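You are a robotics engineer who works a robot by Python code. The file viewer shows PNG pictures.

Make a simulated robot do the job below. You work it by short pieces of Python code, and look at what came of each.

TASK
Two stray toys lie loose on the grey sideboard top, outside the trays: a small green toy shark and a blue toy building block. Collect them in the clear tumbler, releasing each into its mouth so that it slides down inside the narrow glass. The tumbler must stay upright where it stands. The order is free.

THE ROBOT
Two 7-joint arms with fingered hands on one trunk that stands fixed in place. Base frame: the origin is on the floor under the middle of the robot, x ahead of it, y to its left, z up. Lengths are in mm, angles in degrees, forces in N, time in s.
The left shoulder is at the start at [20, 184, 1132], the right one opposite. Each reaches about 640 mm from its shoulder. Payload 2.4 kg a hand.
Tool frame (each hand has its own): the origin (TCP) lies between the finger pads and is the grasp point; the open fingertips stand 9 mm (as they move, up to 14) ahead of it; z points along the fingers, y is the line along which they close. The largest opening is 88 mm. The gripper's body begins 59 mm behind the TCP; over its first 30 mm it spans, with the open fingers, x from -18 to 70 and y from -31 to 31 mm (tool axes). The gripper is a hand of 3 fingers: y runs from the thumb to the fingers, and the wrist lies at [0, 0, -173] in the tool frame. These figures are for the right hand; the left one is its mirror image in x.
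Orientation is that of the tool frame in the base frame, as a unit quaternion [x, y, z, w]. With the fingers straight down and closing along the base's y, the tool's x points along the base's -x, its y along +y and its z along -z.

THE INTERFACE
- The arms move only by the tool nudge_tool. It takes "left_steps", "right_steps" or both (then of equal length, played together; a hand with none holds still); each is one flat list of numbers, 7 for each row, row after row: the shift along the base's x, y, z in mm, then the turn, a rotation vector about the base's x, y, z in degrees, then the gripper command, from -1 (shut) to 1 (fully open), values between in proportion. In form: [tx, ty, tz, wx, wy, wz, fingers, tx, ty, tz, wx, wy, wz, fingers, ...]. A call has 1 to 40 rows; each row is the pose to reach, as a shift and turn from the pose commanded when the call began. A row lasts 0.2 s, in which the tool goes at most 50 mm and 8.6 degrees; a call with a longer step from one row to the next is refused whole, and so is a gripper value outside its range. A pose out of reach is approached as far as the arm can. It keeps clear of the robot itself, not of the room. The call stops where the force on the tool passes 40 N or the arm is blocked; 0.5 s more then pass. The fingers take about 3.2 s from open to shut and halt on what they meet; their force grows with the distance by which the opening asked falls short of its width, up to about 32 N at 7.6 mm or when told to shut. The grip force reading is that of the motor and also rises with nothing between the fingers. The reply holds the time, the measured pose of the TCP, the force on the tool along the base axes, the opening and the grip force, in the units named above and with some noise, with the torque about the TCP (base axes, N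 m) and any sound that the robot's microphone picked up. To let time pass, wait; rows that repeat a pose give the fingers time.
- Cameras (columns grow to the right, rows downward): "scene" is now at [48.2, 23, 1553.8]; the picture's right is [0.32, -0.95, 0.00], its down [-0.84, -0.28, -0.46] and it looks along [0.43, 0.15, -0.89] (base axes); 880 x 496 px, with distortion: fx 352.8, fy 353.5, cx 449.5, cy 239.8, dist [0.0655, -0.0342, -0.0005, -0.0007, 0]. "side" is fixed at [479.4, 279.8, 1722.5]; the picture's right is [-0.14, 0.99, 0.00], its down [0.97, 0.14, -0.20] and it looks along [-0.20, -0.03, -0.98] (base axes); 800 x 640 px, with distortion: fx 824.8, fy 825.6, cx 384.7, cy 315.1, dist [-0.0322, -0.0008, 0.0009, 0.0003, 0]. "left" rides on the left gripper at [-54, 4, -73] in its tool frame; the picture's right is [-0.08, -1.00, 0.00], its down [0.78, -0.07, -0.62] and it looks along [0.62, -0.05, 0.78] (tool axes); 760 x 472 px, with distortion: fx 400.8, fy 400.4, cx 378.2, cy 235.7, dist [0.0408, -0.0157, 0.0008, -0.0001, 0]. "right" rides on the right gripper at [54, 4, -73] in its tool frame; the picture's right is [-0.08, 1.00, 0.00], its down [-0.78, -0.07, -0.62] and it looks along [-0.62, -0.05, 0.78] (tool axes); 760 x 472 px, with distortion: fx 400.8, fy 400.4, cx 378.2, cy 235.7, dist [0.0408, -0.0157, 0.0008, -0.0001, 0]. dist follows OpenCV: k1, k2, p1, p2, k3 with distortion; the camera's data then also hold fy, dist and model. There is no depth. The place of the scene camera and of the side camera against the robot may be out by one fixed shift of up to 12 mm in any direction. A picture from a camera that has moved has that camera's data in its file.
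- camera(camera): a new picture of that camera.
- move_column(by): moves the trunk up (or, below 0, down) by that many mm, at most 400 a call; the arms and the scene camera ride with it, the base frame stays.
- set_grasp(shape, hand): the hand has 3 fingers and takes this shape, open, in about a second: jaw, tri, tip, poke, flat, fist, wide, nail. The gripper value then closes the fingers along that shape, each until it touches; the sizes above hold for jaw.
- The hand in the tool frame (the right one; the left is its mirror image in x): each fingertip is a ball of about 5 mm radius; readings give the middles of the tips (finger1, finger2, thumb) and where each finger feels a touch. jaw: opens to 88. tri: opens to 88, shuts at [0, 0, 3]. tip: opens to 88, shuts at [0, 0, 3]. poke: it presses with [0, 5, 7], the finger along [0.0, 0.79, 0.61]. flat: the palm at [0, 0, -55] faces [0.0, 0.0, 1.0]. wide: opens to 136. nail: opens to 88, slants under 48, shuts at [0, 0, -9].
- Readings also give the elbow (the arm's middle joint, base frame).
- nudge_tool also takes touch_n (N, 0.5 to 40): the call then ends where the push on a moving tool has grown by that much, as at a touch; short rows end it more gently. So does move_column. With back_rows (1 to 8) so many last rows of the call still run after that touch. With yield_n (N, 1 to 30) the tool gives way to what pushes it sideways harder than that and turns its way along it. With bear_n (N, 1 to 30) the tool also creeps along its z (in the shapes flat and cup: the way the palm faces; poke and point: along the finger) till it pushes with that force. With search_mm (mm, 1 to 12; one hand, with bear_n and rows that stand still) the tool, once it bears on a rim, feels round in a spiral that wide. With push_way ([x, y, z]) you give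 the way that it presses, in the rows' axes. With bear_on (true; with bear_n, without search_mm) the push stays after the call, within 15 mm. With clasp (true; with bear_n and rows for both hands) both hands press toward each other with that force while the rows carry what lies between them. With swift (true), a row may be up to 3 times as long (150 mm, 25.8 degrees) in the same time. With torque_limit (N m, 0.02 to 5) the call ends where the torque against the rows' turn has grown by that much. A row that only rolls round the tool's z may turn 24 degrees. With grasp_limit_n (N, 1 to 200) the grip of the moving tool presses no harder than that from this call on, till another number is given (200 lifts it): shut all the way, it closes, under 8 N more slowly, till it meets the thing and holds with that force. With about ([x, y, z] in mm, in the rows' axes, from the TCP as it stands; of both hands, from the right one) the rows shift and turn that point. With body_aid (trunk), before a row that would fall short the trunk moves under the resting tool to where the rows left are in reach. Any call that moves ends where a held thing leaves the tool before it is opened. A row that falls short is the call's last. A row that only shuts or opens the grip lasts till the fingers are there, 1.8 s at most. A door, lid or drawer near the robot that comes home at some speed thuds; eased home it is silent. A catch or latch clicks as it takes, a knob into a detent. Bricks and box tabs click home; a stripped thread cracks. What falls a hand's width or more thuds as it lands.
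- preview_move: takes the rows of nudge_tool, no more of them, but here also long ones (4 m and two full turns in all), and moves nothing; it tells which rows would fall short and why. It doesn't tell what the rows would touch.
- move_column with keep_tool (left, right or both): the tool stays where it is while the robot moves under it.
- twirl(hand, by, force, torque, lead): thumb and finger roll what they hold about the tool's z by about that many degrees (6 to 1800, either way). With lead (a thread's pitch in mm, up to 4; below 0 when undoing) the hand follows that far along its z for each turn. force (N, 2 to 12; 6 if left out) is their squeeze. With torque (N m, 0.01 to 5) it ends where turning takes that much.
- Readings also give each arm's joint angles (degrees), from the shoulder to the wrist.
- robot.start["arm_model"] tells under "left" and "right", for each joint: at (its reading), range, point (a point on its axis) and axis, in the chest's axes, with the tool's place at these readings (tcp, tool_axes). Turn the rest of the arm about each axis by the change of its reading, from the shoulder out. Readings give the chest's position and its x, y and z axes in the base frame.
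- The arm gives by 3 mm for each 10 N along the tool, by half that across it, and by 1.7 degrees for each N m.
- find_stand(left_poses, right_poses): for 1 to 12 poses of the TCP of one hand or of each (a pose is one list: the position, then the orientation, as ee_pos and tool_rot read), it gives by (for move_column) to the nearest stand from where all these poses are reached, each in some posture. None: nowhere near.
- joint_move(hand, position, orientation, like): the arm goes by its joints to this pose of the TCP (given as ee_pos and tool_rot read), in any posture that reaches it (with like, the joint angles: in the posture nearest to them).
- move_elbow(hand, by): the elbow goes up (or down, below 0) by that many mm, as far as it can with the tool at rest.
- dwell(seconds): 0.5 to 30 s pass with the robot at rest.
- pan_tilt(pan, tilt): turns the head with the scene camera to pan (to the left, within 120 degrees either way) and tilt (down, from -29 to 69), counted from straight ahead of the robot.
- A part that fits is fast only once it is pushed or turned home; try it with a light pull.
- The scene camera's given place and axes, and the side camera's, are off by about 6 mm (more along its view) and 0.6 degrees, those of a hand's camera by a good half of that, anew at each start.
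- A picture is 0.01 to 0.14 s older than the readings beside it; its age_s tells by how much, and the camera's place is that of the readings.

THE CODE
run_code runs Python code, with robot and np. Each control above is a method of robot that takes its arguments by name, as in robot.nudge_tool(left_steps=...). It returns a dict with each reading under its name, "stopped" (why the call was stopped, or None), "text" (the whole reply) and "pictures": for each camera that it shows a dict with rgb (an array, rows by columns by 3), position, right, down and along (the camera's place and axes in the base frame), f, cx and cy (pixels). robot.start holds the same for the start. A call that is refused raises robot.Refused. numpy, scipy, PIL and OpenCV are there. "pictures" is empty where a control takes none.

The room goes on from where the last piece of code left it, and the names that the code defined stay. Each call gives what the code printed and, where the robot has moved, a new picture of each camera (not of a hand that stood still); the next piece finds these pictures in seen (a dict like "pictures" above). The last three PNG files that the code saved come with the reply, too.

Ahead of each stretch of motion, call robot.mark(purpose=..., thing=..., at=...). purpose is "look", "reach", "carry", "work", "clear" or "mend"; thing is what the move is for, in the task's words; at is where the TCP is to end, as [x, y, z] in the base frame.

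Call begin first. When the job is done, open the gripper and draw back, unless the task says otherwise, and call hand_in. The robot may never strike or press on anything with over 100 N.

Request:
begin()

```text
The code runs in /workdir/runs/start0.
time_s: 0.0
left_ee_pos: [226.6, 294.1, 1139.9]
left_tool_rot: [0.0, 1.0, 0.0, 0.0]
left_wrist_force: [0.2, 0.4, 0.4]
left_moment: [0.0, 0.02, -0.01]
left_grip_width: 88.2
left_gripper_force: 0.1
left_shape: jaw
left_fingertips: [[-7.9, 48.9, 3.1], [8.3, 48.9, 2.1], [0.3, -50.7, 3.2]]
left_joint angles: [167.9, -18.8, -47.0, 113.9, 22.7, -72.8, 36.9]
left_elbow: [86.8, 122.6, 1356.4]
right_ee_pos: [275.4, 8.1, 1126.9]
right_tool_rot: [0.0, 1.0, 0.0, 0.001]
right_wrist_force: [0.1, 0.1, -0.4]
right_moment: [0.01, -0.01, -0.01]
right_grip_width: 88.2
right_gripper_force: 0.2
right_shape: jaw
right_fingertips: [[7.7, 49.0, 4.3], [-7.5, 48.9, 4.0], [0.5, -50.1, 3.5]]
right_joint angles: [151.8, 1.8, 54.0, 90.6, -24.4, -74.5, -33.0]
right_elbow: [147.0, -171.1, 1336.4]
trunk travel left (down, up): [-345.0, 485.0]
chest position: [-0.0, 0.5, 1132.5]
chest axes: [[1.0, 0.0, -0.0002], [0.0, 1.0, 0.0], [0.0002, 0.0, 1.0]]
head pan, tilt: [18.7, 62.7]
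at 0 s; pictures: scene, right, left, side
```

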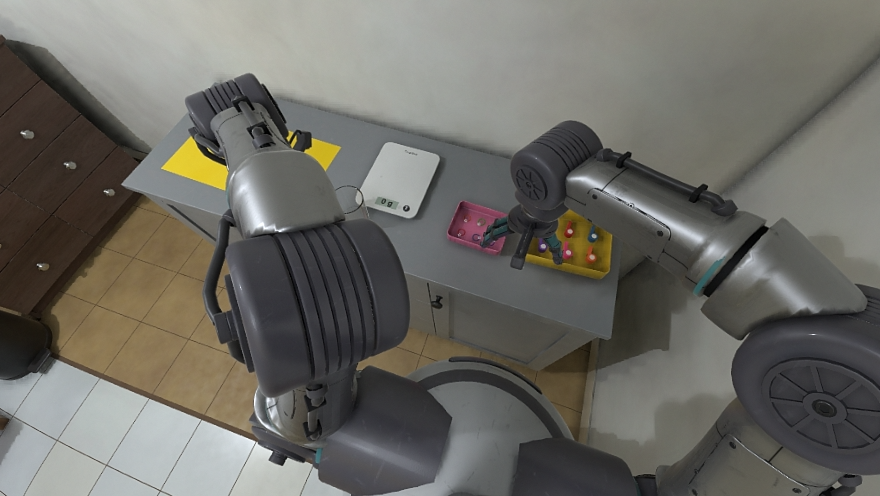

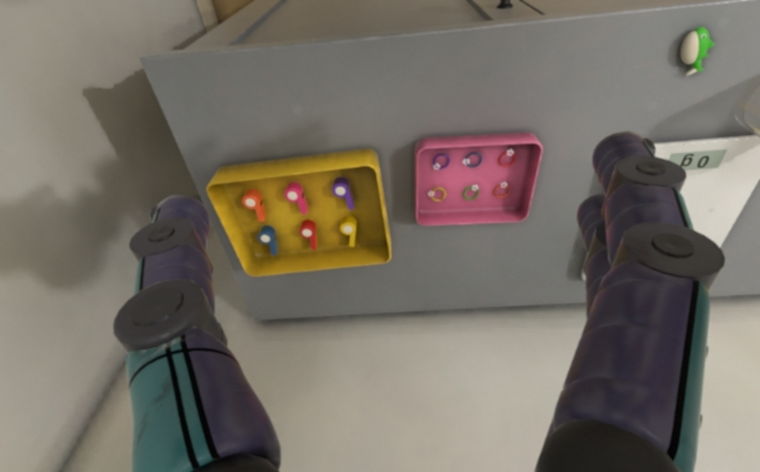

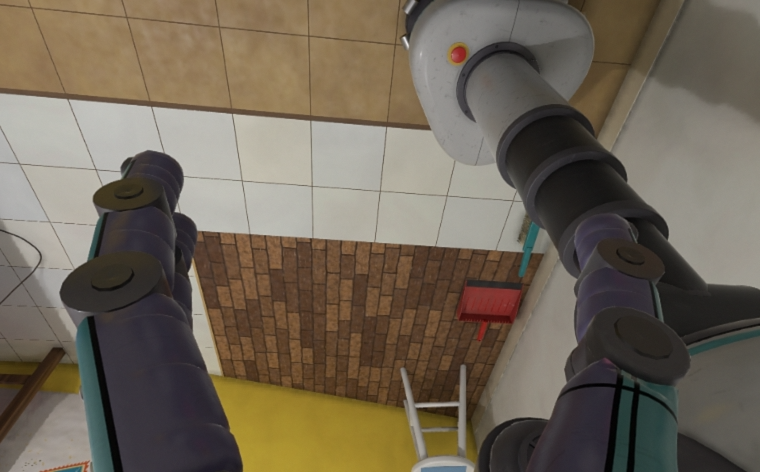

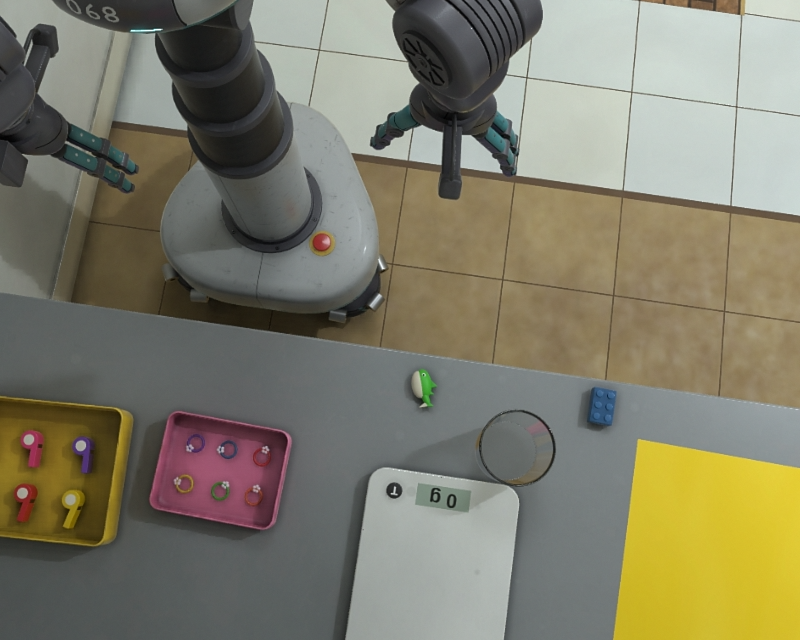

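```python
import cv2, json
from PIL import Image
S=robot.start
print(S.keys())
for k,v in S['pictures'].items():
    print(k,{a:b for a,b in v.items() if a!='rgb'})
print(S['arm_model'])
def crop(p,box,s,name):
    im=Image.fromarray(np.asarray(p['rgb']).astype('uint8')).crop(box)
    im=im.resize((im.width*s,im.height*s),Image.BICUBIC); im.save(name)
P=S['pictures']
crop(P['side'],(390,340,640,510),5,'a.png')
crop(P['right'],(620,0,760,200),5,'b.png')
crop(P['scene'],(290,120,470,260),6,'c.png')
```

```text
dict_keys(['stopped', 'text', 'time_s', 'left_ee_pos', 'left_tool_rot', 'left_wrist_force', 'left_moment', 'left_grip_width', 'left_gripper_force', 'left_shape', 'left_fingertips', 'left_joint angles', 'left_elbow', 'right_ee_pos', 'right_tool_rot', 'right_wrist_force', 'right_moment', 'right_grip_width', 'right_gripper_force', 'right_shape', 'right_fingertips', 'right_joint angles', 'right_elbow', 'trunk travel left (down, up)', 'chest position', 'chest axes', 'head pan, tilt', 'pictures', 'arm_model'])
scene {'position': array([  48.2,   23. , 1553.8]), 'right': array([ 0.3207, -0.9472,  0.    ]), 'down': array([-0.8418, -0.285 , -0.4584]), 'along': array([ 0.4342,  0.147 , -0.8887]), 'f': 352.8, 'cx': 449.5, 'cy': 239.8, 'fy': 353.5, 'dist': array([ 0.0655, -0.0342, -0.0005, -0.0007,  0.    ]), 'model': 'radial', 'age_s': 0.093}
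right {'position': array([ 222.3,   11. , 1201.3]), 'right': array([ 8.380e-02,  9.965e-01, -2.000e-04]), 'down': array([ 0.7787, -0.0653,  0.624 ]), 'along': array([ 0.6218, -0.0524, -0.7814]), 'f': 400.8, 'cx': 378.2, 'cy': 235.7, 'fy': 400.4, 'dist': array([ 0.0408, -0.0157,  0.0008, -0.0001,  0.    ]), 'model': 'radial', 'age_s': 0.104}
left {'position': array([ 280.9,  296.6, 1212.8]), 'right': array([ 8.310e-02, -9.965e-01, -6.000e-04]), 'down': array([-0.7799, -0.0654,  0.6224]), 'along': array([-0.6203, -0.0512, -0.7827]), 'f': 400.8, 'cx': 378.2, 'cy': 235.7, 'fy': 400.4, 'dist': array([ 0.0408, -0.0157,  0.0008, -0.0001,  0.    ]), 'model': 'radial', 'age_s': 0.092}
side {'position': array([ 479.4,  279.8, 1722.5]), 'right': array([-0.1438,  0.9896,  0.    ]), 'down': array([ 0.9688,  0.1408, -0.2038]), 'along': array([-0.2016, -0.0293, -0.979 ]), 'f': 824.8, 'cx': 384.7, 'cy': 315.1, 'fy': 825.6, 'dist': array([-0.0322, -0.0008,  0.0009,  0.0003,  0.    ]), 'model': 'radial', 'age_s': 0.079}
{'left': {'at': [167.87, -18.79, -47.02, 113.88, 22.69, -72.83, 36.93], 'range': [[-66.0, 170.0], [-23.0, 147.0], [-147.0, 147.0], [2.0, 144.0], [-164.0, 164.0], [-115.0, 115.0], [-172.0, 172.0]], 'point': [[19.8, 123.1, 0.2], [19.8, 184.3, 0.2], [34.0, 161.2, 66.7], [86.1, 125.4, 223.9], [139.0, 179.0, 226.2], [225.2, 293.6, 181.9], [225.3, 293.6, 126.9]], 'axis': [[0.0, -1.0, 0.0], [-0.9777, 0.0, 0.2099], [-0.1987, 0.3221, -0.9256], [-0.6692, 0.6454, 0.3682], [-0.5743, -0.7637, 0.2948], [0.7993, -0.6009, 0.0004], [-0.0006, -0.0001, 1.0]], 'slides': [False, False, False, False, False, False, False], 'tcp': [225.3, 293.6, 8.9], 'tool_axes': [[-1.0, 0.0001, -0.0006], [0.0001, 1.0, 0.0001], [0.0006, 0.0001, -1.0]]}, 'right': {'at': [151.84, 1.78, 53.97, 90.65, -24.44, -74.54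, -33.03], 'range': [[-66.0, 170.0], [-23.0, 147.0], [-147.0, 147.0], [2.0, 144.0], [-164.0, 164.0], [-115.0, 115.0], [-172.0, 172.0]], 'point': [[19.8, -123.2, 0.2], [19.8, -184.4, 0.2], [53.6, -186.6, 63.5], [146.5, -170.6, 204.3], [196.1, -114.1, 208.6], [275.0, 7.3, 168.8], [275.1, 7.3, 113.8]], 'axis': [[0.0, -1.0, 0.0], [0.8817, 0.0, -0.4718], [0.4716, -0.0311, 0.8813], [-0.7044, 0.5879, 0.3977], [0.5252, 0.8086, -0.2653], [0.8388, -0.5444, 0.0013], [0.0018, 0.0004, -1.0]], 'slides': [False, False, False, False, False, False, False], 'tcp': [275.3, 7.4, -4.3], 'tool_axes': [[-1.0, -0.0008, -0.0018], [-0.0008, 1.0, 0.0004], [0.0018, 0.0004, -1.0]]}}
at 0 s; pictures: a.png, b.png, c.png
```

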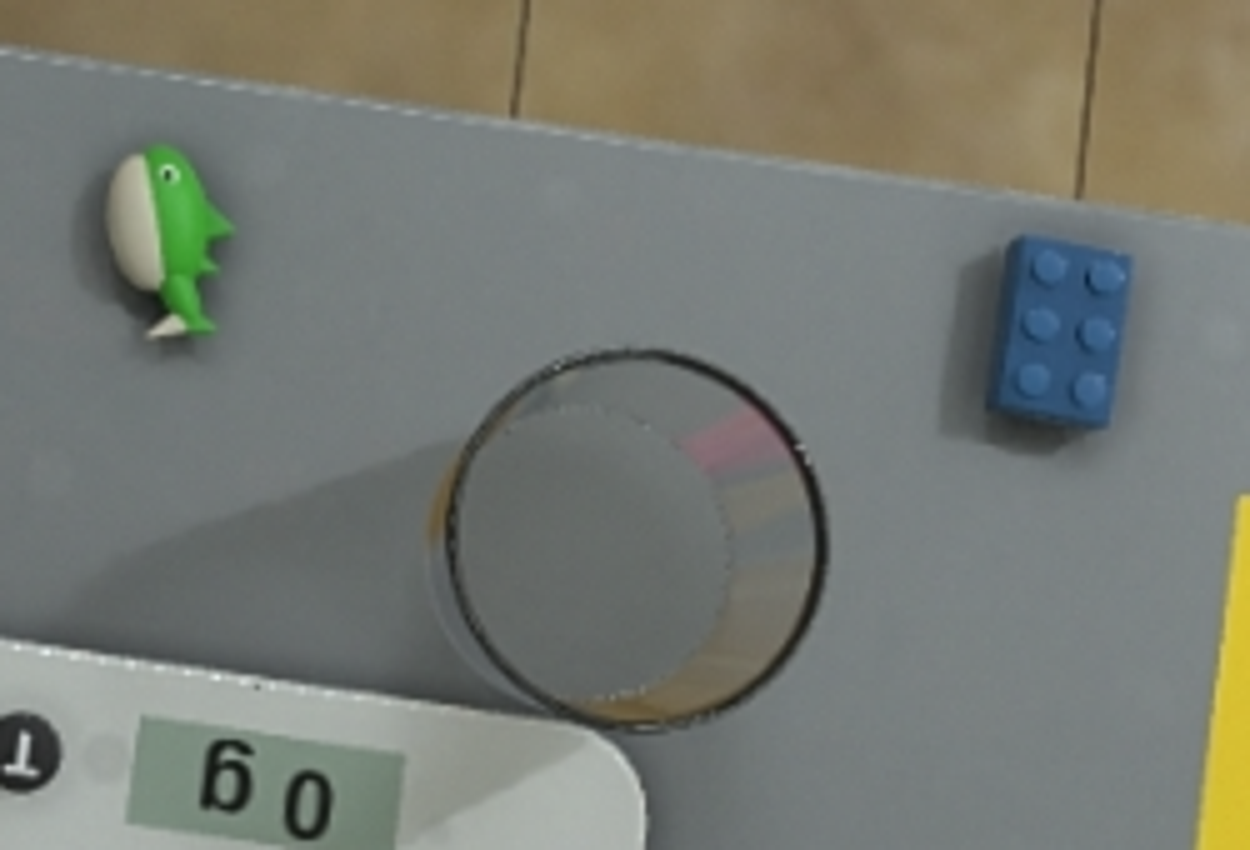

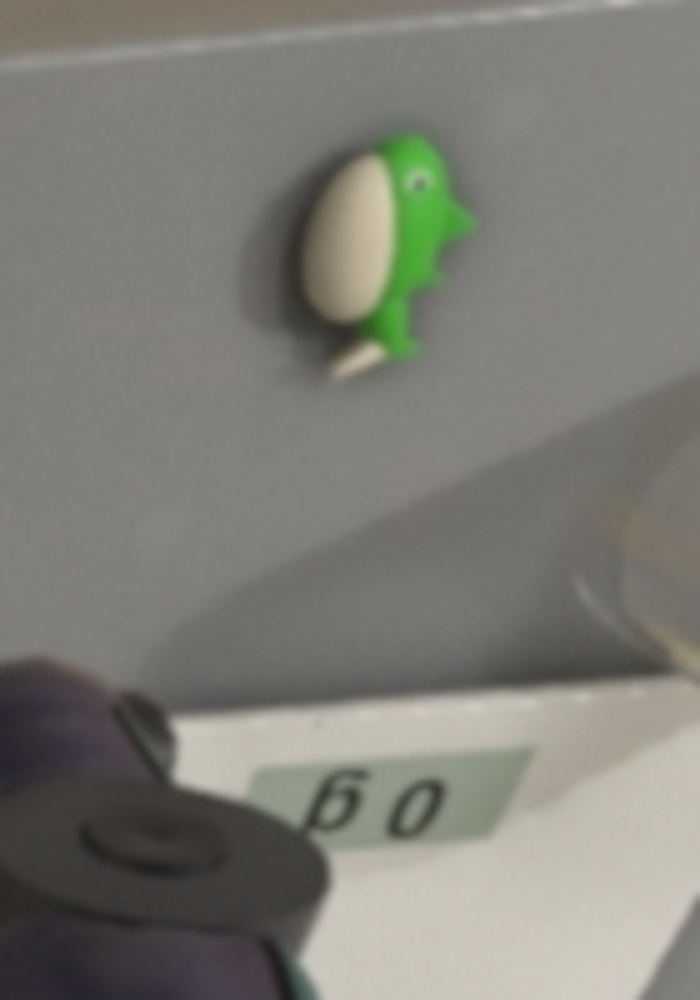

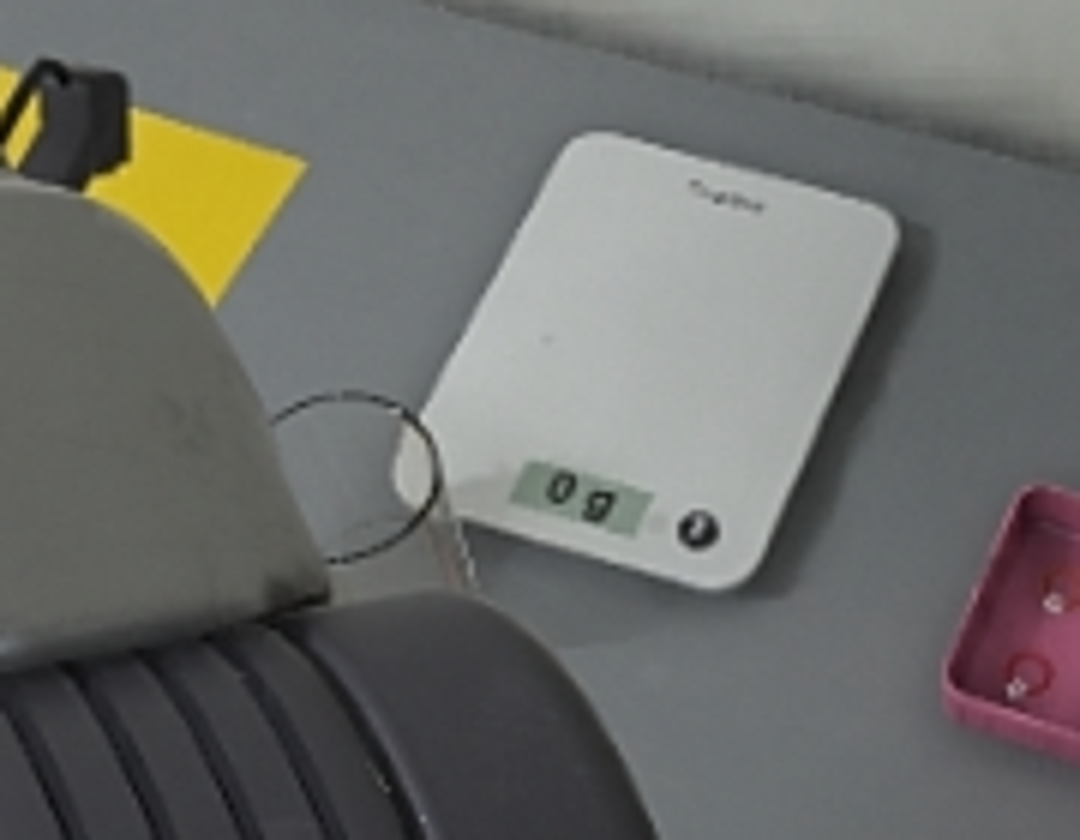

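```python
from scipy.spatial.transform import Rotation as Rot
from scipy.optimize import least_squares
def K(p): return np.array([[p['f'],0,p['cx']],[0,p.get('fy',p['f']),p['cy']],[0,0,1.]])
def Rc(p): return np.array([p['right'],p['down'],p['along']]).T
def ray(p,uv):
    n=cv2.undistortPoints(np.array([[uv]],float),K(p),np.array(p['dist'],float))[0,0]
    d=Rc(p)@np.array([n[0],n[1],1.]); return np.array(p['position'],float),d/np.linalg.norm(d)
def onz(p,uv,z):
    o,d=ray(p,uv); return o+d*(z-o[2])/d[2]
def proj(p,X):
    X=np.atleast_2d(np.array(X,float)); c=(X-np.array(p['position']))@Rc(p)
    return cv2.projectPoints(c,np.zeros(3),np.zeros(3),K(p),np.array(p['dist'],float))[0][:,0]
def tri(obs):
    A=np.zeros((3,3));b=np.zeros(3);rs=[ray(p,uv) for p,uv in obs]
    for o,d in rs:
        M=np.eye(3)-np.outer(d,d);A+=M;b+=M@o
    X=np.linalg.solve(A,b)
    return X,[np.linalg.norm(np.cross(X-o,d)) for o,d in rs]
def cp(box,s,x,y): return (box[0]+x/s-0.5,box[1]+y/s-0.5)
np.set_printoptions(precision=1,suppress=True)
A=lambda x,y:cp((390,340),5,x,y);B=lambda x,y:cp((620,0),5,x,y);C=lambda x,y:cp((290,120),6,x,y)
sd,rt,sc=P['side'],P['right'],P['scene']
print('eye',tri([(sd,A(168,174)),(rt,B(418,182))]))
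print('fin',tri([(sd,A(235,232)),(rt,B(478,222))]))
print('tail',tri([(sd,A(146,337)),(rt,B(330,376))]))
print('disp',tri([(sd,A(405,755)),(rt,B(535,746)),(sc,C(510,503))]))
print('disp2',tri([(sd,A(140,716)),(rt,B(255,769)),(sc,C(637,537))]))
print('T',tri([(sd,A(22,752)),(sc,C(698,529))]))
crop(sd,(0,380,320,560),4,'a.png')
crop(rt,(190,110,560,290),4,'b.png')
crop(sc,(430,180,630,290),7,'c.png')
```

```text
eye (array([344.6, 307.2, 779.9]), [np.float64(3.634370907853555), np.float64(3.6343709078535698)])
fin (array([354.7, 324.7, 775.2]), [np.float64(4.0538599632895815), np.float64(4.053859963289462)])
tail (array([381.8, 307.7, 775.5]), [np.float64(3.9355031741055804), np.float64(3.9355031741056967)])
disp (array([465.9, 375.2, 781.2]), [np.float64(3.7883633229991176), np.float64(6.539835094376648), np.float64(5.816367408528945)])
disp2 (array([466.2, 315.8, 782.4]), [np.float64(3.5447503561723845), np.float64(6.5215890727599595), np.float64(5.298208194999392)])
T (array([481.5, 290.2, 774. ]), [np.float64(0.4018071531604534), np.float64(0.401807153160483)])
at 0 s; pictures: a.png, b.png, c.png
```

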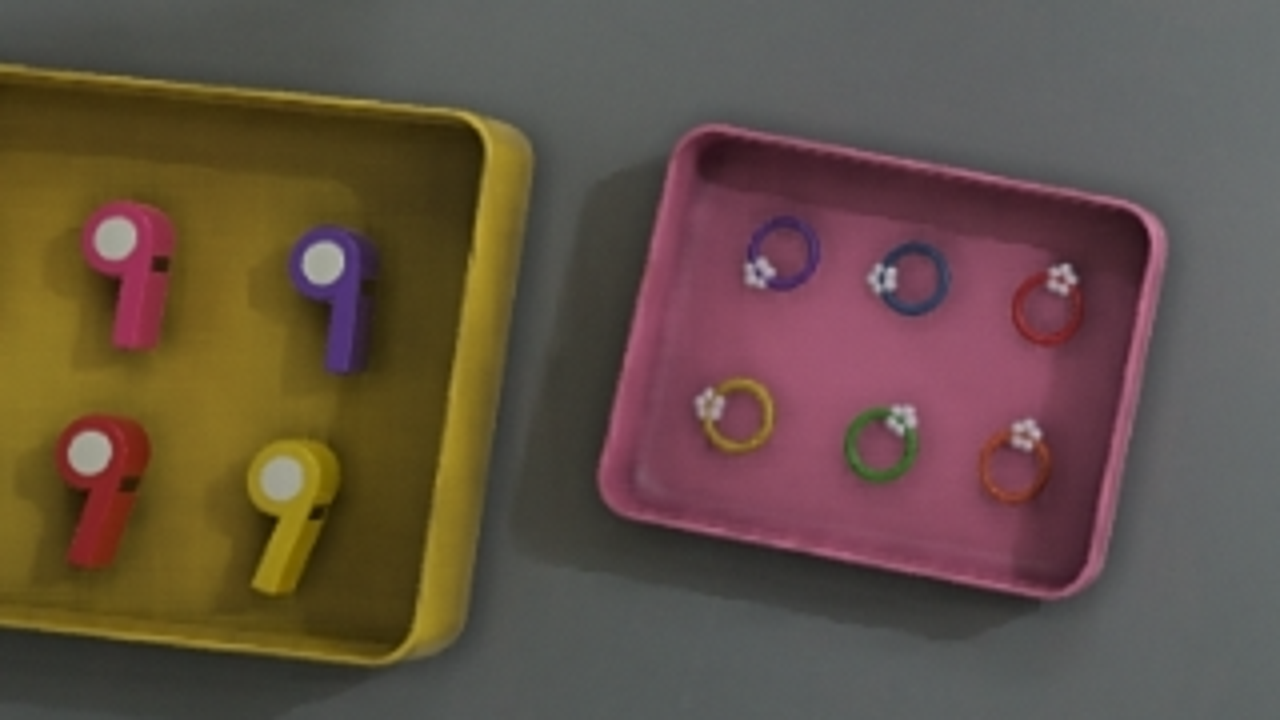

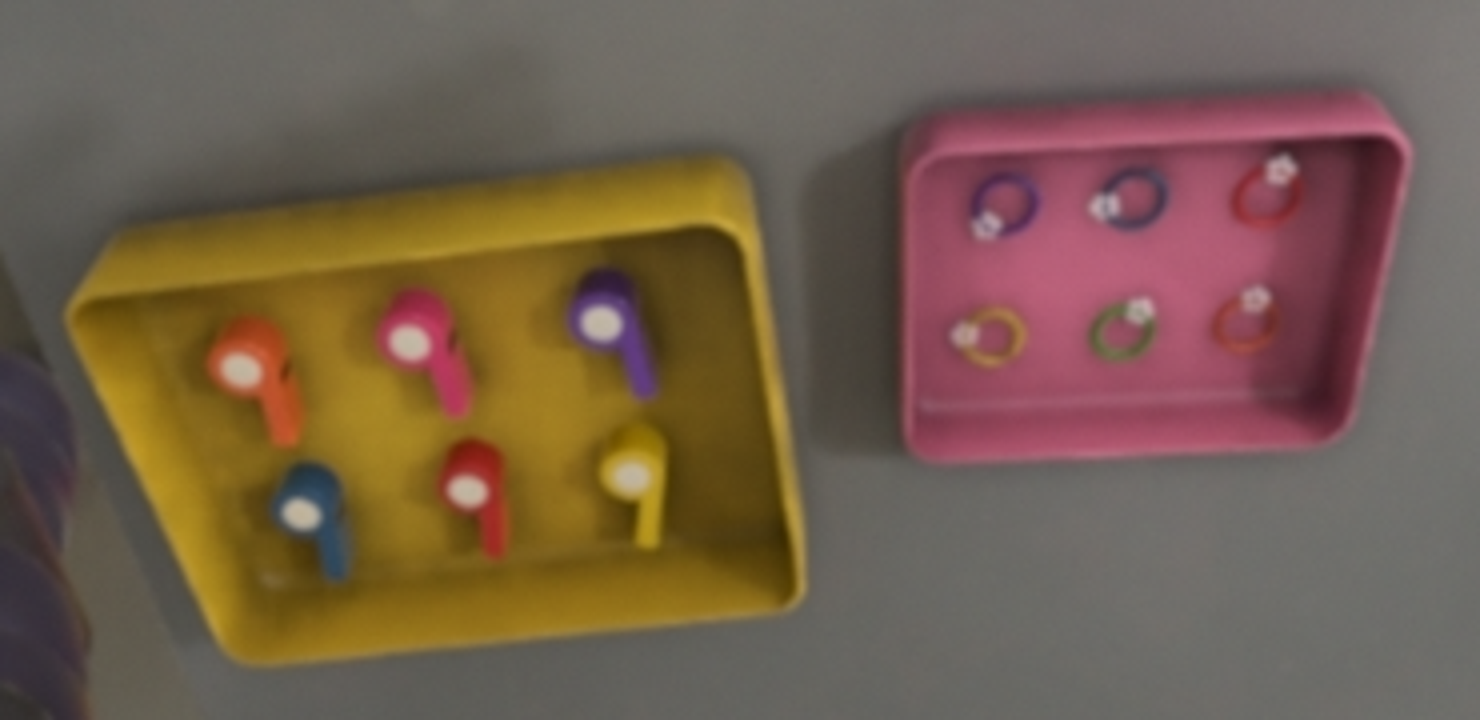

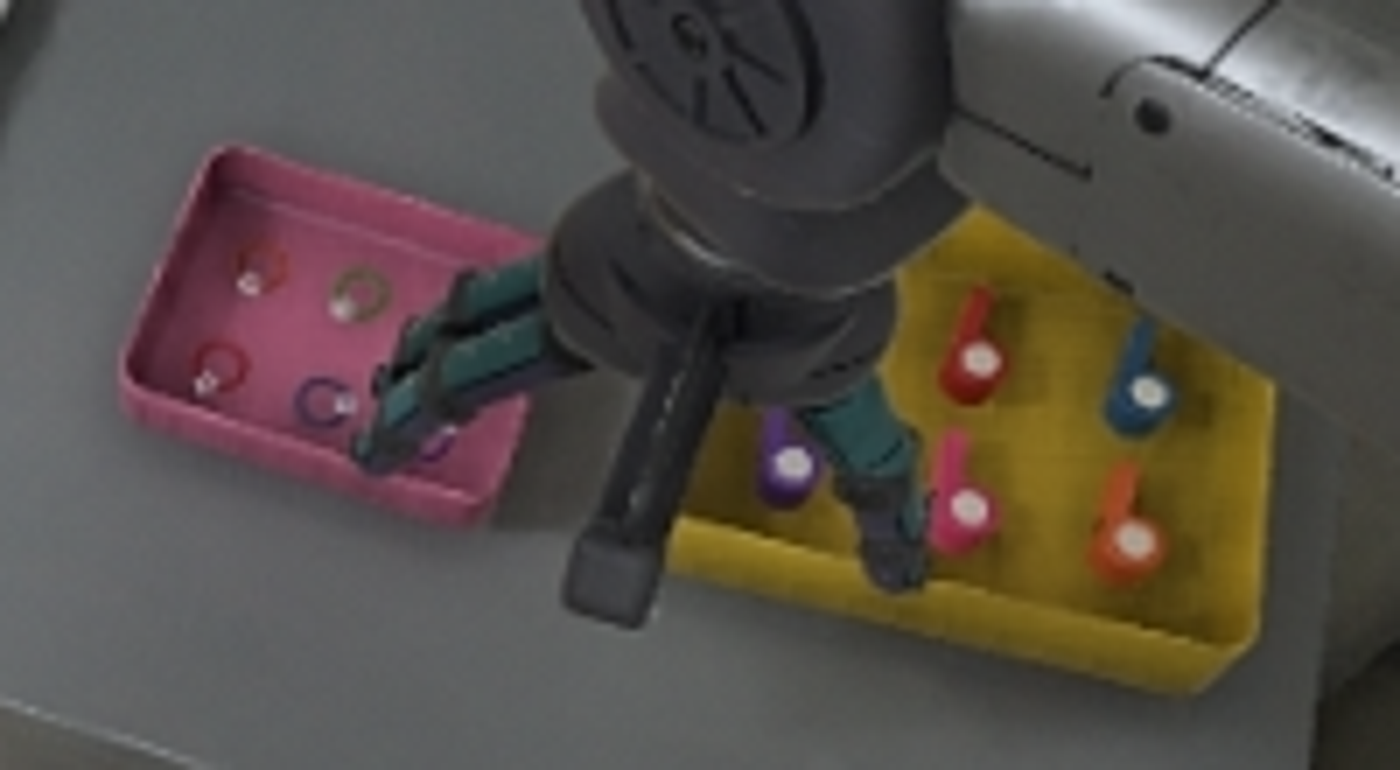

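```python
def toolT(r,h):
    return np.array(r[h+'_ee_pos'],float),Rot.from_quat(r[h+'_tool_rot']).as_matrix()
def tips(r,h):
    t,R=toolT(r,h); return np.array(r[h+'_fingertips'])@R.T+t
def cropm(p,box,s,name,pts=None):
    im=Image.fromarray(np.asarray(p['rgb']).astype('uint8')).crop(box)
    im=np.array(im.resize((im.width*s,im.height*s),Image.BICUBIC))
    if pts is not None:
        for u,v in proj(p,pts):
            cv2.circle(im,(int(round((u+.5-box[0])*s)),int(round((v+.5-box[1])*s))),2,(255,0,0),-1)
    Image.fromarray(im).save(name)
T=np.vstack([tips(S,'left'),tips(S,'right')])
print(T,proj(sd,T),proj(sc,T))
cropm(sd,(350,80,550,210),6,'a.png',T)
cropm(sd,(30,100,170,210),6,'b.png',T)
cropm(sc,(430,180,630,290),7,'c.png',T)
```

```text
[[ 234.5  343.  1136.8]
 [ 218.3  343.  1137.8]
 [ 226.3  243.4 1136.7]
 [ 267.7   57.1 1122.6]
 [ 282.9   57.  1122.9]
 [ 274.9  -42.  1123.4]] [[514.3 170.5]
 [516.9 150.1]
 [385.2 142.6]
 [139.7 167.7]
 [135.4 185.9]
 [ 13.8 159.4]] [[274.6 198.8]
 [267.9 207.8]
 [337.4 223.8]
 [477.3 242.1]
 [480.5 232.8]
 [550.5 258.6]]
at 0 s; pictures: a.png, b.png, c.png
```

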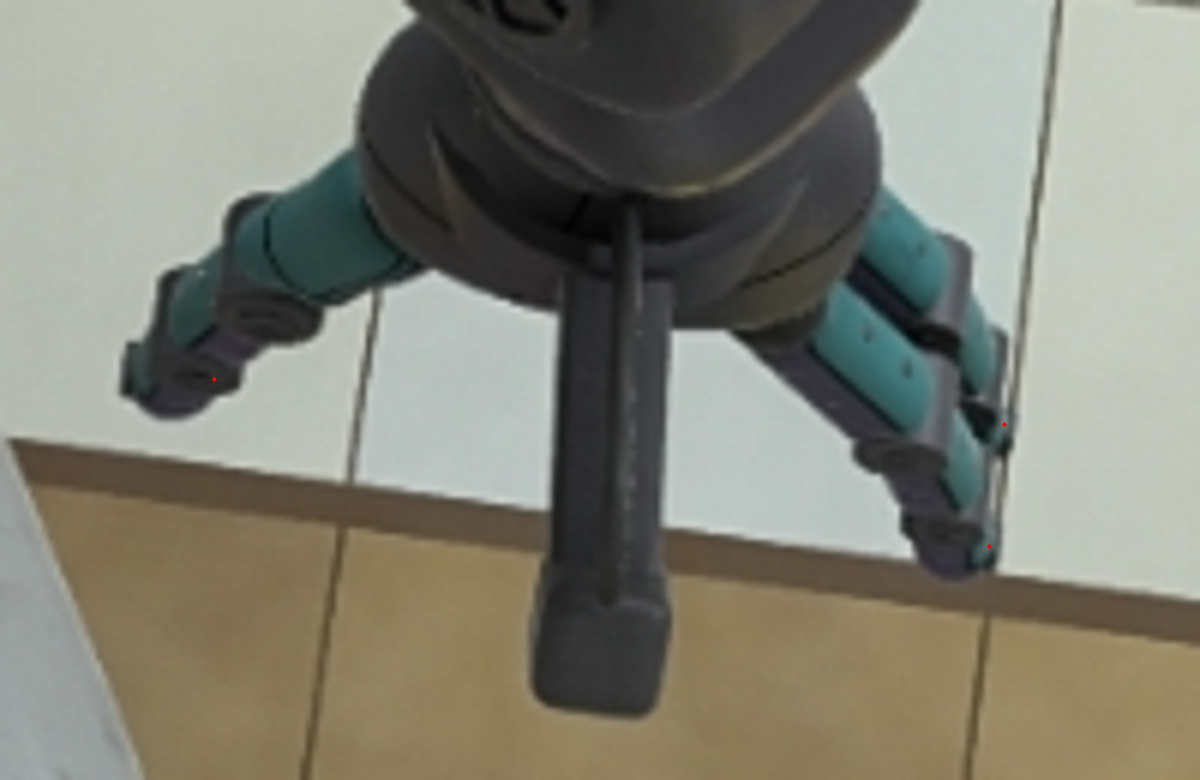

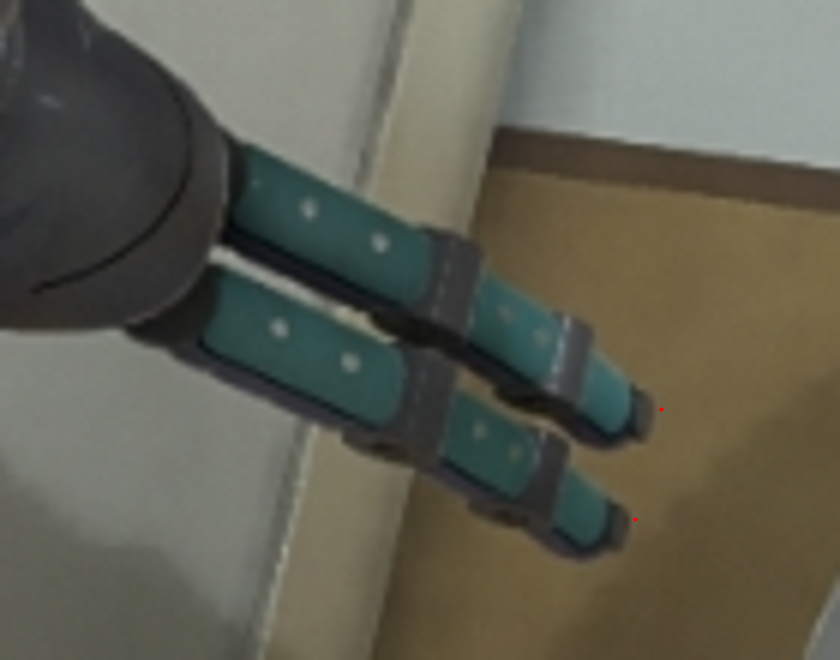

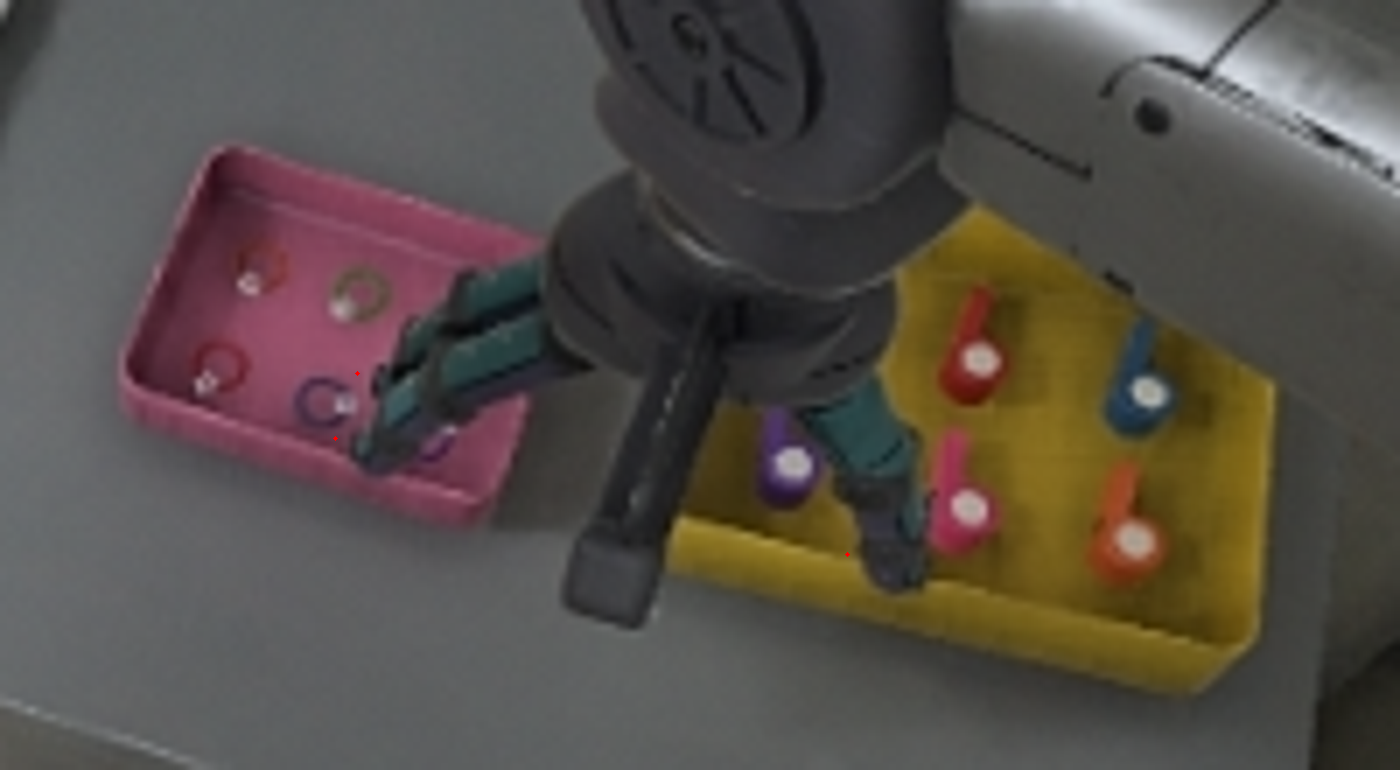

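```python
lf=P['left']
cropm(lf,(0,0,760,330),2,'a.png',tips(S,'left'))
cropm(rt,(0,0,760,330),2,'b.png',tips(S,'right'))
cropm(sd,(200,0,800,420),2,'c.png')
print(proj(lf,tips(S,'left')),proj(rt,tips(S,'right')))
```

```text
[[141.7 169. ]
 [159.4 232. ]
 [582.3 230.3]] [[609.4 158. ]
 [591.8 216. ]
 [175.  218.2]]
at 0 s; pictures: a.png, b.png, c.png
```

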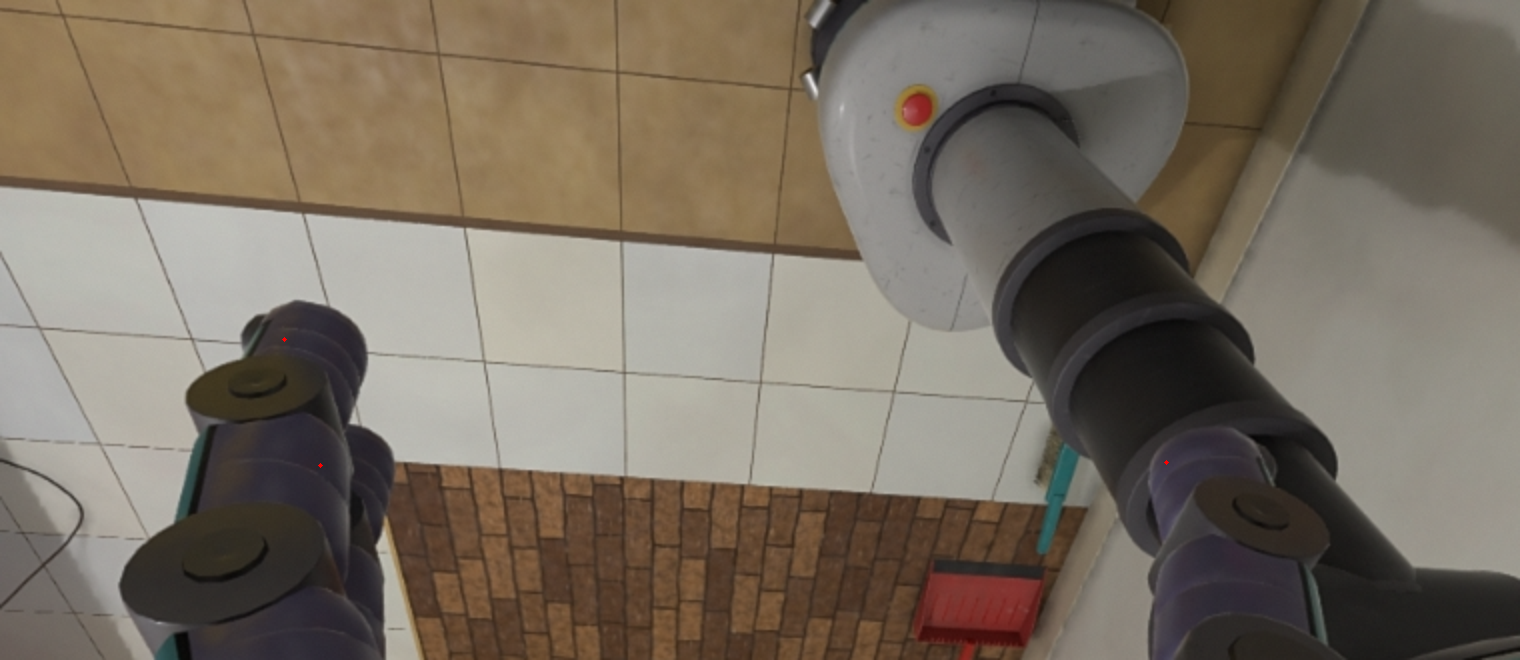

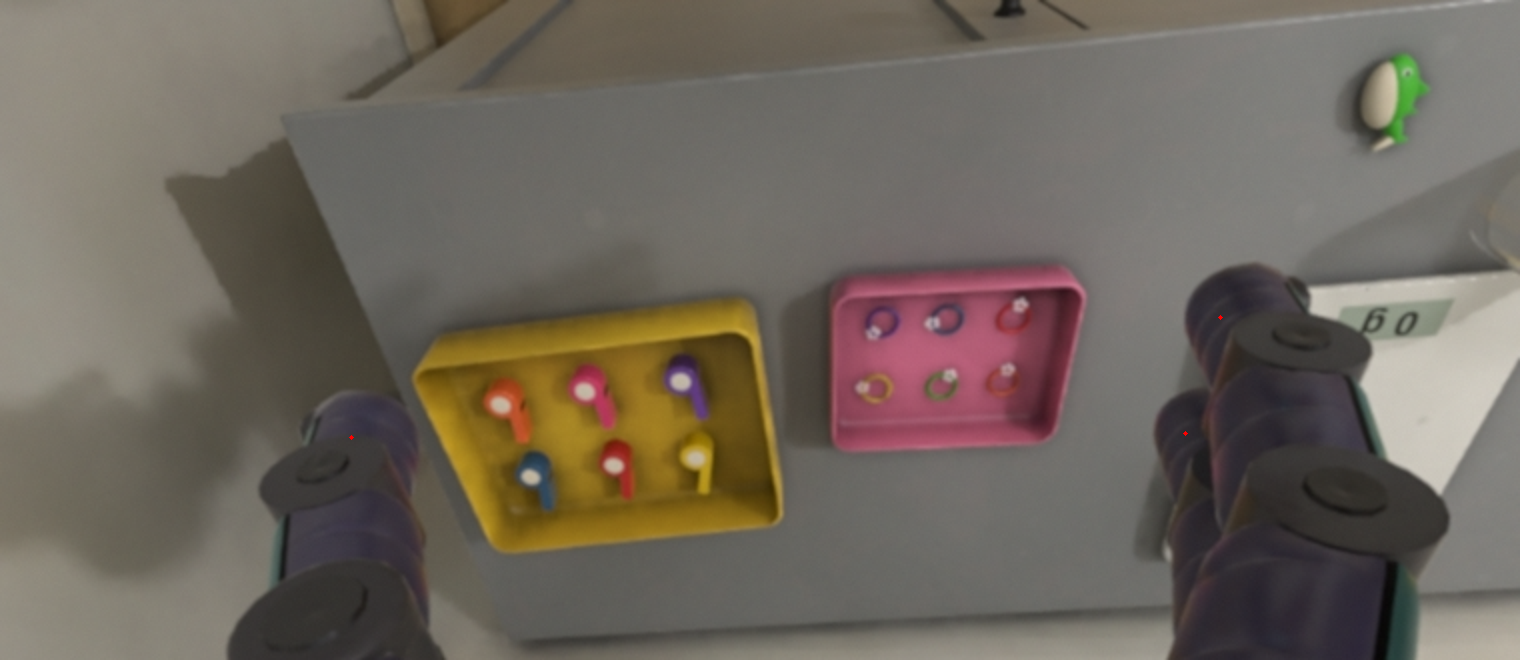

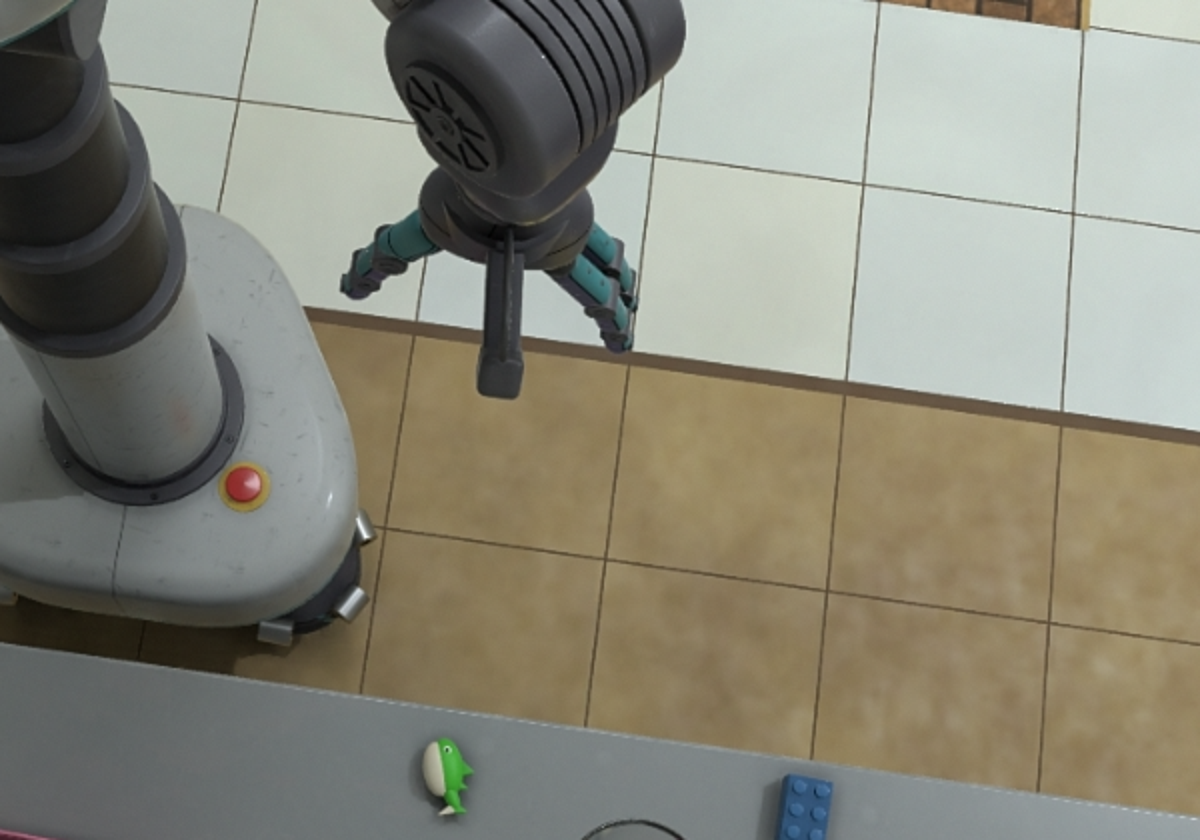

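```python
for k in P: P[k]['name']=k
PTS={}
def ob(n,p,uv,s=0.5): PTS.setdefault(n,{'o':[],'pr':None})['o'].append((p,np.array(uv,float),s))
def pr(n,X,s): PTS.setdefault(n,{'o':[],'pr':None})['pr']=(np.array(X,float),np.array(s,float))
for n,a,b in [('eye',(168,174),(418,182)),('fin',(235,232),(478,222)),('tail',(146,337),(330,376)),('tail2',(216,330),(420,349)),('d1',(405,755),(535,746)),('d2',(140,716),(255,769))]:
    ob(n,sd,A(*a));ob(n,rt,B(*b))
ob('d1',sc,C(510,503));ob('d2',sc,C(637,537));ob('T',sd,A(22,752));ob('T',sc,C(698,529))
A2=lambda x,y:cp((0,380),4,x,y);B2=lambda x,y:cp((190,110),4,x,y);C2=lambda x,y:cp((430,180),7,x,y)
for n,a,b,c in [('wp',(115,238),(407,343),(968,508)),('wv',(322,263),(600,323),(792,464)),('wr',(89,453),(466,490),(980,359)),('wy',(283,479),(630,477),None),('wo',None,(239,370),(1134,541)),('wb',None,(300,513),(1147,392)),
  ('rv',(759,272),(987,226),None),('rb',(882,279),(1105,207),(344,403)),('rr',(1062,279),(1280,171),(207,383)),('ry',(709,404),(964,335),None),('rg',(902,418),(1140,311),(342,307)),('ro',(1025,435),(1255,299),(250,282))]:
    if a: ob(n,sd,A2(*a))
    if b: ob(n,rt,B2(*b))
    if c: ob(n,sc,C2(*c))
for i,(a,b) in enumerate([((385,529),(791,88)),((606,559),(617,71)),((828,591),(439,54)),((1050,622),(253,34)),((654,155),(624,371)),((863,184),(485,361)),((238,99),(896,392)),((244,485),(916,108))]):
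    ob('f%d'%i,sd,cp((200,0),2,*a),.7);ob('f%d'%i,lf,cp((0,0),2,*b),.7)
    if i<7: pr('f%d'%i,[0,0,0],[1e5,1e5,1.5])
def nomtips(r,h):
    t,R=toolT(r,h);m=-1 if h=='left' else 1
    return np.array([[8*m,49,3],[-8*m,49,3],[0,-50,3]])@R.T+t
TL=nomtips(S,'left');TR=nomtips(S,'right')
for i in range(3): pr('L%d'%i,TL[i],[1.2]*3);pr('R%d'%i,TR[i],[1.2]*3)
ob('L0',sd,cp((350,80),6,955,541),1);ob('L2',sd,cp((350,80),6,172,378),1);ob('L1',sd,cp((350,80),6,972,420),1.5)
ob('R0',sd,cp((30,100),6,608,411),1);ob('R1',sd,cp((30,100),6,582,522),1)
ob('R0',sc,C2(383,447),1);ob('R2',sc,C2(893,562),1)
ob('L0',lf,cp((0,0),2,313,353),4);ob('L2',lf,cp((0,0),2,1208,478),4);ob('L1',lf,cp((0,0),2,344,472),5)
ob('R0',rt,cp((0,0),2,1242,316),4);ob('R2',rt,cp((0,0),2,364,442),4);ob('R1',rt,cp((0,0),2,1205,437),5)
CORR={k:np.zeros(6) for k in P}
def fix(p,c=None):
    c=CORR[p['name']] if c is None else c
    R=Rc(p);q=dict(p);q['position']=np.array(p['position'])+R@c[:3]
    R2=R@Rot.from_rotvec(np.radians(c[3:])).as_matrix()
    q['right'],q['down'],q['along']=R2.T;return q
EXTRA={}
def fx(p): return fix(p,CORR[p['name']]+EXTRA.get(id(p),0))
def ba(verbose=True):
    names=[n for n in PTS if len(PTS[n]['o'])>=2 or (PTS[n]['pr'] is not None and PTS[n]['o'])]
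    cams=list(CORR)
    views={}
    for n in names:
        for p,_,_ in PTS[n]['o']:
            if p['name']!='side': views[id(p)]=p
    vid=list(views)
    X0=[tri([(p,uv) for p,uv,_ in PTS[n]['o']])[0] if PTS[n]['pr'] is None or PTS[n]['pr'][1][0]>100 else PTS[n]['pr'][0] for n in names]
    n0=24+6*len(vid)
    def f(x,rep=False):
        c={k:x[6*i:6*i+6] for i,k in enumerate(cams)};e={k:x[24+6*i:30+6*i] for i,k in enumerate(vid)};r=[]
        for k in cams: r+=list(c[k]/(np.array([2,2,3,.25,.25,.25]) if k in('left','right') else np.array([6,6,8,.45,.45,.45])))
        for k in vid: r+=list(e[k]/np.array([.4,.4,.4,.05,.05,.05]))
        cache={}
        for j,n in enumerate(names):
            X=x[n0+3*j:n0+3*j+3];es=[]
            for p,uv,s in PTS[n]['o']:
                if id(p) not in cache: cache[id(p)]=fix(p,c[p['name']]+e.get(id(p),0))
                d=proj(cache[id(p)],X)[0]-uv;r+=list(d/s);es.append(round(float(np.linalg.norm(d)),1))
            if PTS[n]['pr'] is not None: r+=list((X-PTS[n]['pr'][0])/PTS[n]['pr'][1])
            if rep:
                PTS[n]['X']=X.copy()
                if verbose: print(n,X,es)
        if rep:
            CORR.update(c);EXTRA.update(e)
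        return np.array(r)
    s=least_squares(f,np.r_[np.zeros(n0),np.ravel(X0)],x_scale='jac');f(s.x,True)
    for k in CORR: print(k,np.round(CORR[k],2).tolist())
    print('cost',s.cost)
ba()
rim_sd=[A(*q) for q in [(640,353),(823,545),(635,727),(452,535),(760,402),(770,672),(512,403),(500,665)]]
rim_sc=[C(*q) for q in [(350,395),(437,470),(340,561),(280,418),(410,415),(405,530)]]
def fitcirc(obs,x0):
    def f(x): return np.array([np.linalg.norm(onz(p,uv,x[2])[:2]-x[:2])-x[3] for p,uvs in obs for uv in uvs])
    s=least_squares(f,x0);return s.x,s.fun
print(fitcirc([(fx(sd),rim_sd),(fx(sc),rim_sc)],[420,410,880,38]))
```

```text
eye [344.7 310.2 775.6] [0.3, 0.2]
fin [354.7 327.7 771.2] [0.2, 0.2]
tail [382.  310.4 771.7] [0.1, 0.1]
tail2 [378.1 326.  771.9] [0.1, 0.1]
d1 [466.4 379.8 781.2] [0.2, 0.2, 0.4]
d2 [466.4 320.3 781.8] [0.1, 0.1, 0.2]
T [478.  295.4 783.8] [0.1, 0.2]
wp [ 482.5 -120.5  784.4] [0.0, 0.1, 0.0]
wv [480.7 -60.6 784.1] [0.2, 0.1, 0.1]
wr [ 541.6 -114.4  783.7] [0.1, 0.2, 0.2]
wy [540.5 -59.2 783.8] [0.2, 0.2]
wo [ 490.6 -176.4  780.2] [0.1, 0.2]
wb [ 549.3 -172.8  780. ] [0.1, 0.1]
rv [465.   58.5 770.6] [0.0, 0.0]
rb [461.8  93.6 770.4] [0.1, 0.1, 0.4]
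rr [454.5 144.  770.1] [0.2, 0.2, 0.1]
ry [503.3  51.5 770.6] [0.0, 0.0]
rg [499.1 106.2 770.8] [0.0, 0.1, 0.1]
ro [498.6 141.4 770. ] [0.1, 0.2, 0.3]
f0 [  6.7 234.1  -0. ] [0.2, 0.3]
f1 [  6.4 474.    0. ] [0.2, 0.2]
f2 [  6.2 713.5  -0.1] [0.3, 0.3]
f3 [  6.5 953.7   0. ] [0.2, 0.2]
f4 [-472.7  474.9   -0. ] [0.2, 0.3]
f5 [-472.7  713.9    0. ] [0.1, 0.2]
f6 [-473.9   -5.5    0.1] [0.3, 0.5]
f7 [ 54.1 106.6 253.7] [0.2, 0.2]
L0 [ 234.1  342.8 1136.9] [0.2, 0.9]
R0 [ 268.    57.  1123.6] [0.4, 0.6, 0.7]
L1 [ 218.1  343.1 1137.1] [0.7, 0.2]
R1 [ 283.5   57.2 1123.9] [0.1, 0.2]
L2 [ 226.6  243.2 1137.4] [0.2, 2.1]
R2 [ 275.6  -41.9 1123.9] [0.4, 1.3]
scene [-8.24, -2.55, -0.93, 0.03, -0.02, 0.31]
right [-1.12, 0.31, 0.77, -0.09, -0.13, 0.09]
left [-2.85, -1.18, 1.26, 0.02, -0.13, -0.1]
side [3.87, 0.08, 5.11, 0.09, 0.1, 0.02]
cost 8.743789245155128
(array([416.9, 415. , 853.4,  38.5]), array([-0.1, -0.2, -0.1,  0.3,  0. , -0.6, -0.6,  0.7,  0.5, -0.4,  1. ,
        0.2, -0.4, -0.5]))
at 0 s; pictures: none, as the robot has not moved
```

```python
from scipy.ndimage import map_coordinates, gaussian_filter
def circ(c,n=48):
    a=np.linspace(0,2*np.pi,n,endpoint=False);return np.c_[c[0]+c[3]*np.cos(a),c[1]+c[3]*np.sin(a),np.full(n,c[2])]
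def darkrim(p,c,w=2.5,thr=12,n=72):
    g=gaussian_filter(np.asarray(p['rgb']).astype(float).mean(2),0.6);q=fx(p)
    uv=proj(q,circ(c,n));out=[]
    for i in range(n):
        t=uv[(i+1)%n]-uv[i-1];nn=np.array([t[1],-t[0]])/np.linalg.norm(t)
        ss=np.linspace(-w,w,61);L=uv[i]+ss[:,None]*nn
        if L.min()<1 or L[:,0].max()>g.shape[1]-2 or L[:,1].max()>g.shape[0]-2: continue
        v=map_coordinates(g,[L[:,1],L[:,0]],order=3);k=v.argmin()
        if min(v[0],v[-1])-v[k]>thr: out.append(tuple(L[k]))
    return out
c0=[416.9,415,853.4,38.5]
r1=darkrim(sd,c0);r2=darkrim(sc,c0,thr=8)
RIM,res=fitcirc([(fx(sd),r1),(fx(sc),r2)],c0);print(len(r1),len(r2),RIM,res.std())
for z in (775,782):
    print(z,[onz(fx(sd),A(*q),z) for q in [(1021,235),(1133,256),(1108,428),(996,408)]])
print([onz(fx(sd),A(*q),772) for q in [(160,144),(107,215),(208,215),(235,232),(150,290),(180,325)]])
print('edge',[onz(fx(sd),A(*q),763) for q in [(5,50),(1245,226)]])
cropm(sd,(460,390,580,510),8,'a.png',np.vstack([circ(RIM),circ([RIM[0],RIM[1],763,35])]))
cropm(sc,(320,170,390,230),12,'b.png',np.vstack([circ(RIM),circ([RIM[0],RIM[1],763,35])]))
crop(sd,(400,360,450,415),16,'c.png')
def qyaw(a): return (Rot.from_euler('z',a,degrees=True)*Rot.from_quat([0,1,0,0])).as_quat().tolist()
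print(robot.find_stand(left_poses=[[355,311,772]+qyaw(10),[346,520,772]+qyaw(0),[417,415,880]+qyaw(0),[346,520,900]+qyaw(0),[355,311,900]+qyaw(10)]))
print(robot.preview_move(left_steps=[128,17,-240,0,0,10,0.2,128,17,-368,0,0,10,0.2,190,120,-260,0,0,0,0,120,226,-368,0,0,0,0])['text'])
```

```text
71 46 [416.9 414.6 853.3  38.3] 0.6072133826788789
775 [array([330.4, 506.4, 775. ]), array([331.6, 532.4, 775. ]), array([371.5, 530.2, 775. ]), array([370.7, 504.4, 775. ])]
782 [array([331.5, 504.7, 782. ]), array([332.6, 530.6, 782. ]), array([372.3, 528.4, 782. ]), array([371.4, 502.8, 782. ])]
[array([337.4, 307.7, 772. ]), array([355.5, 297.8, 772. ]), array([352.2, 320.8, 772. ]), array([355.2, 327.5, 772. ]), array([371.2, 309.9, 772. ]), array([378.2, 317.8, 772. ])]
edge [array([319.3, 268.9, 763. ]), array([319., 561., 763.])]
{'stopped': None, 'text': 'by: None', 'by': None, 'pictures': {}}
left hand would fall short: row 4 (row 4: the arm is stretched; short by 147.0 mm and 0.0 degrees; no clear posture reaches the last pose from here; with body_aid the robot looks for a place from which the rows are in reach)
left fingertips at the last pose, as now bent (base frame): [[354.0, 569.0, 770.0], [338.0, 569.0, 770.0], [346.0, 470.0, 770.0]]
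at 0 s; pictures: scene, side, a.png, b.png, c.png
```

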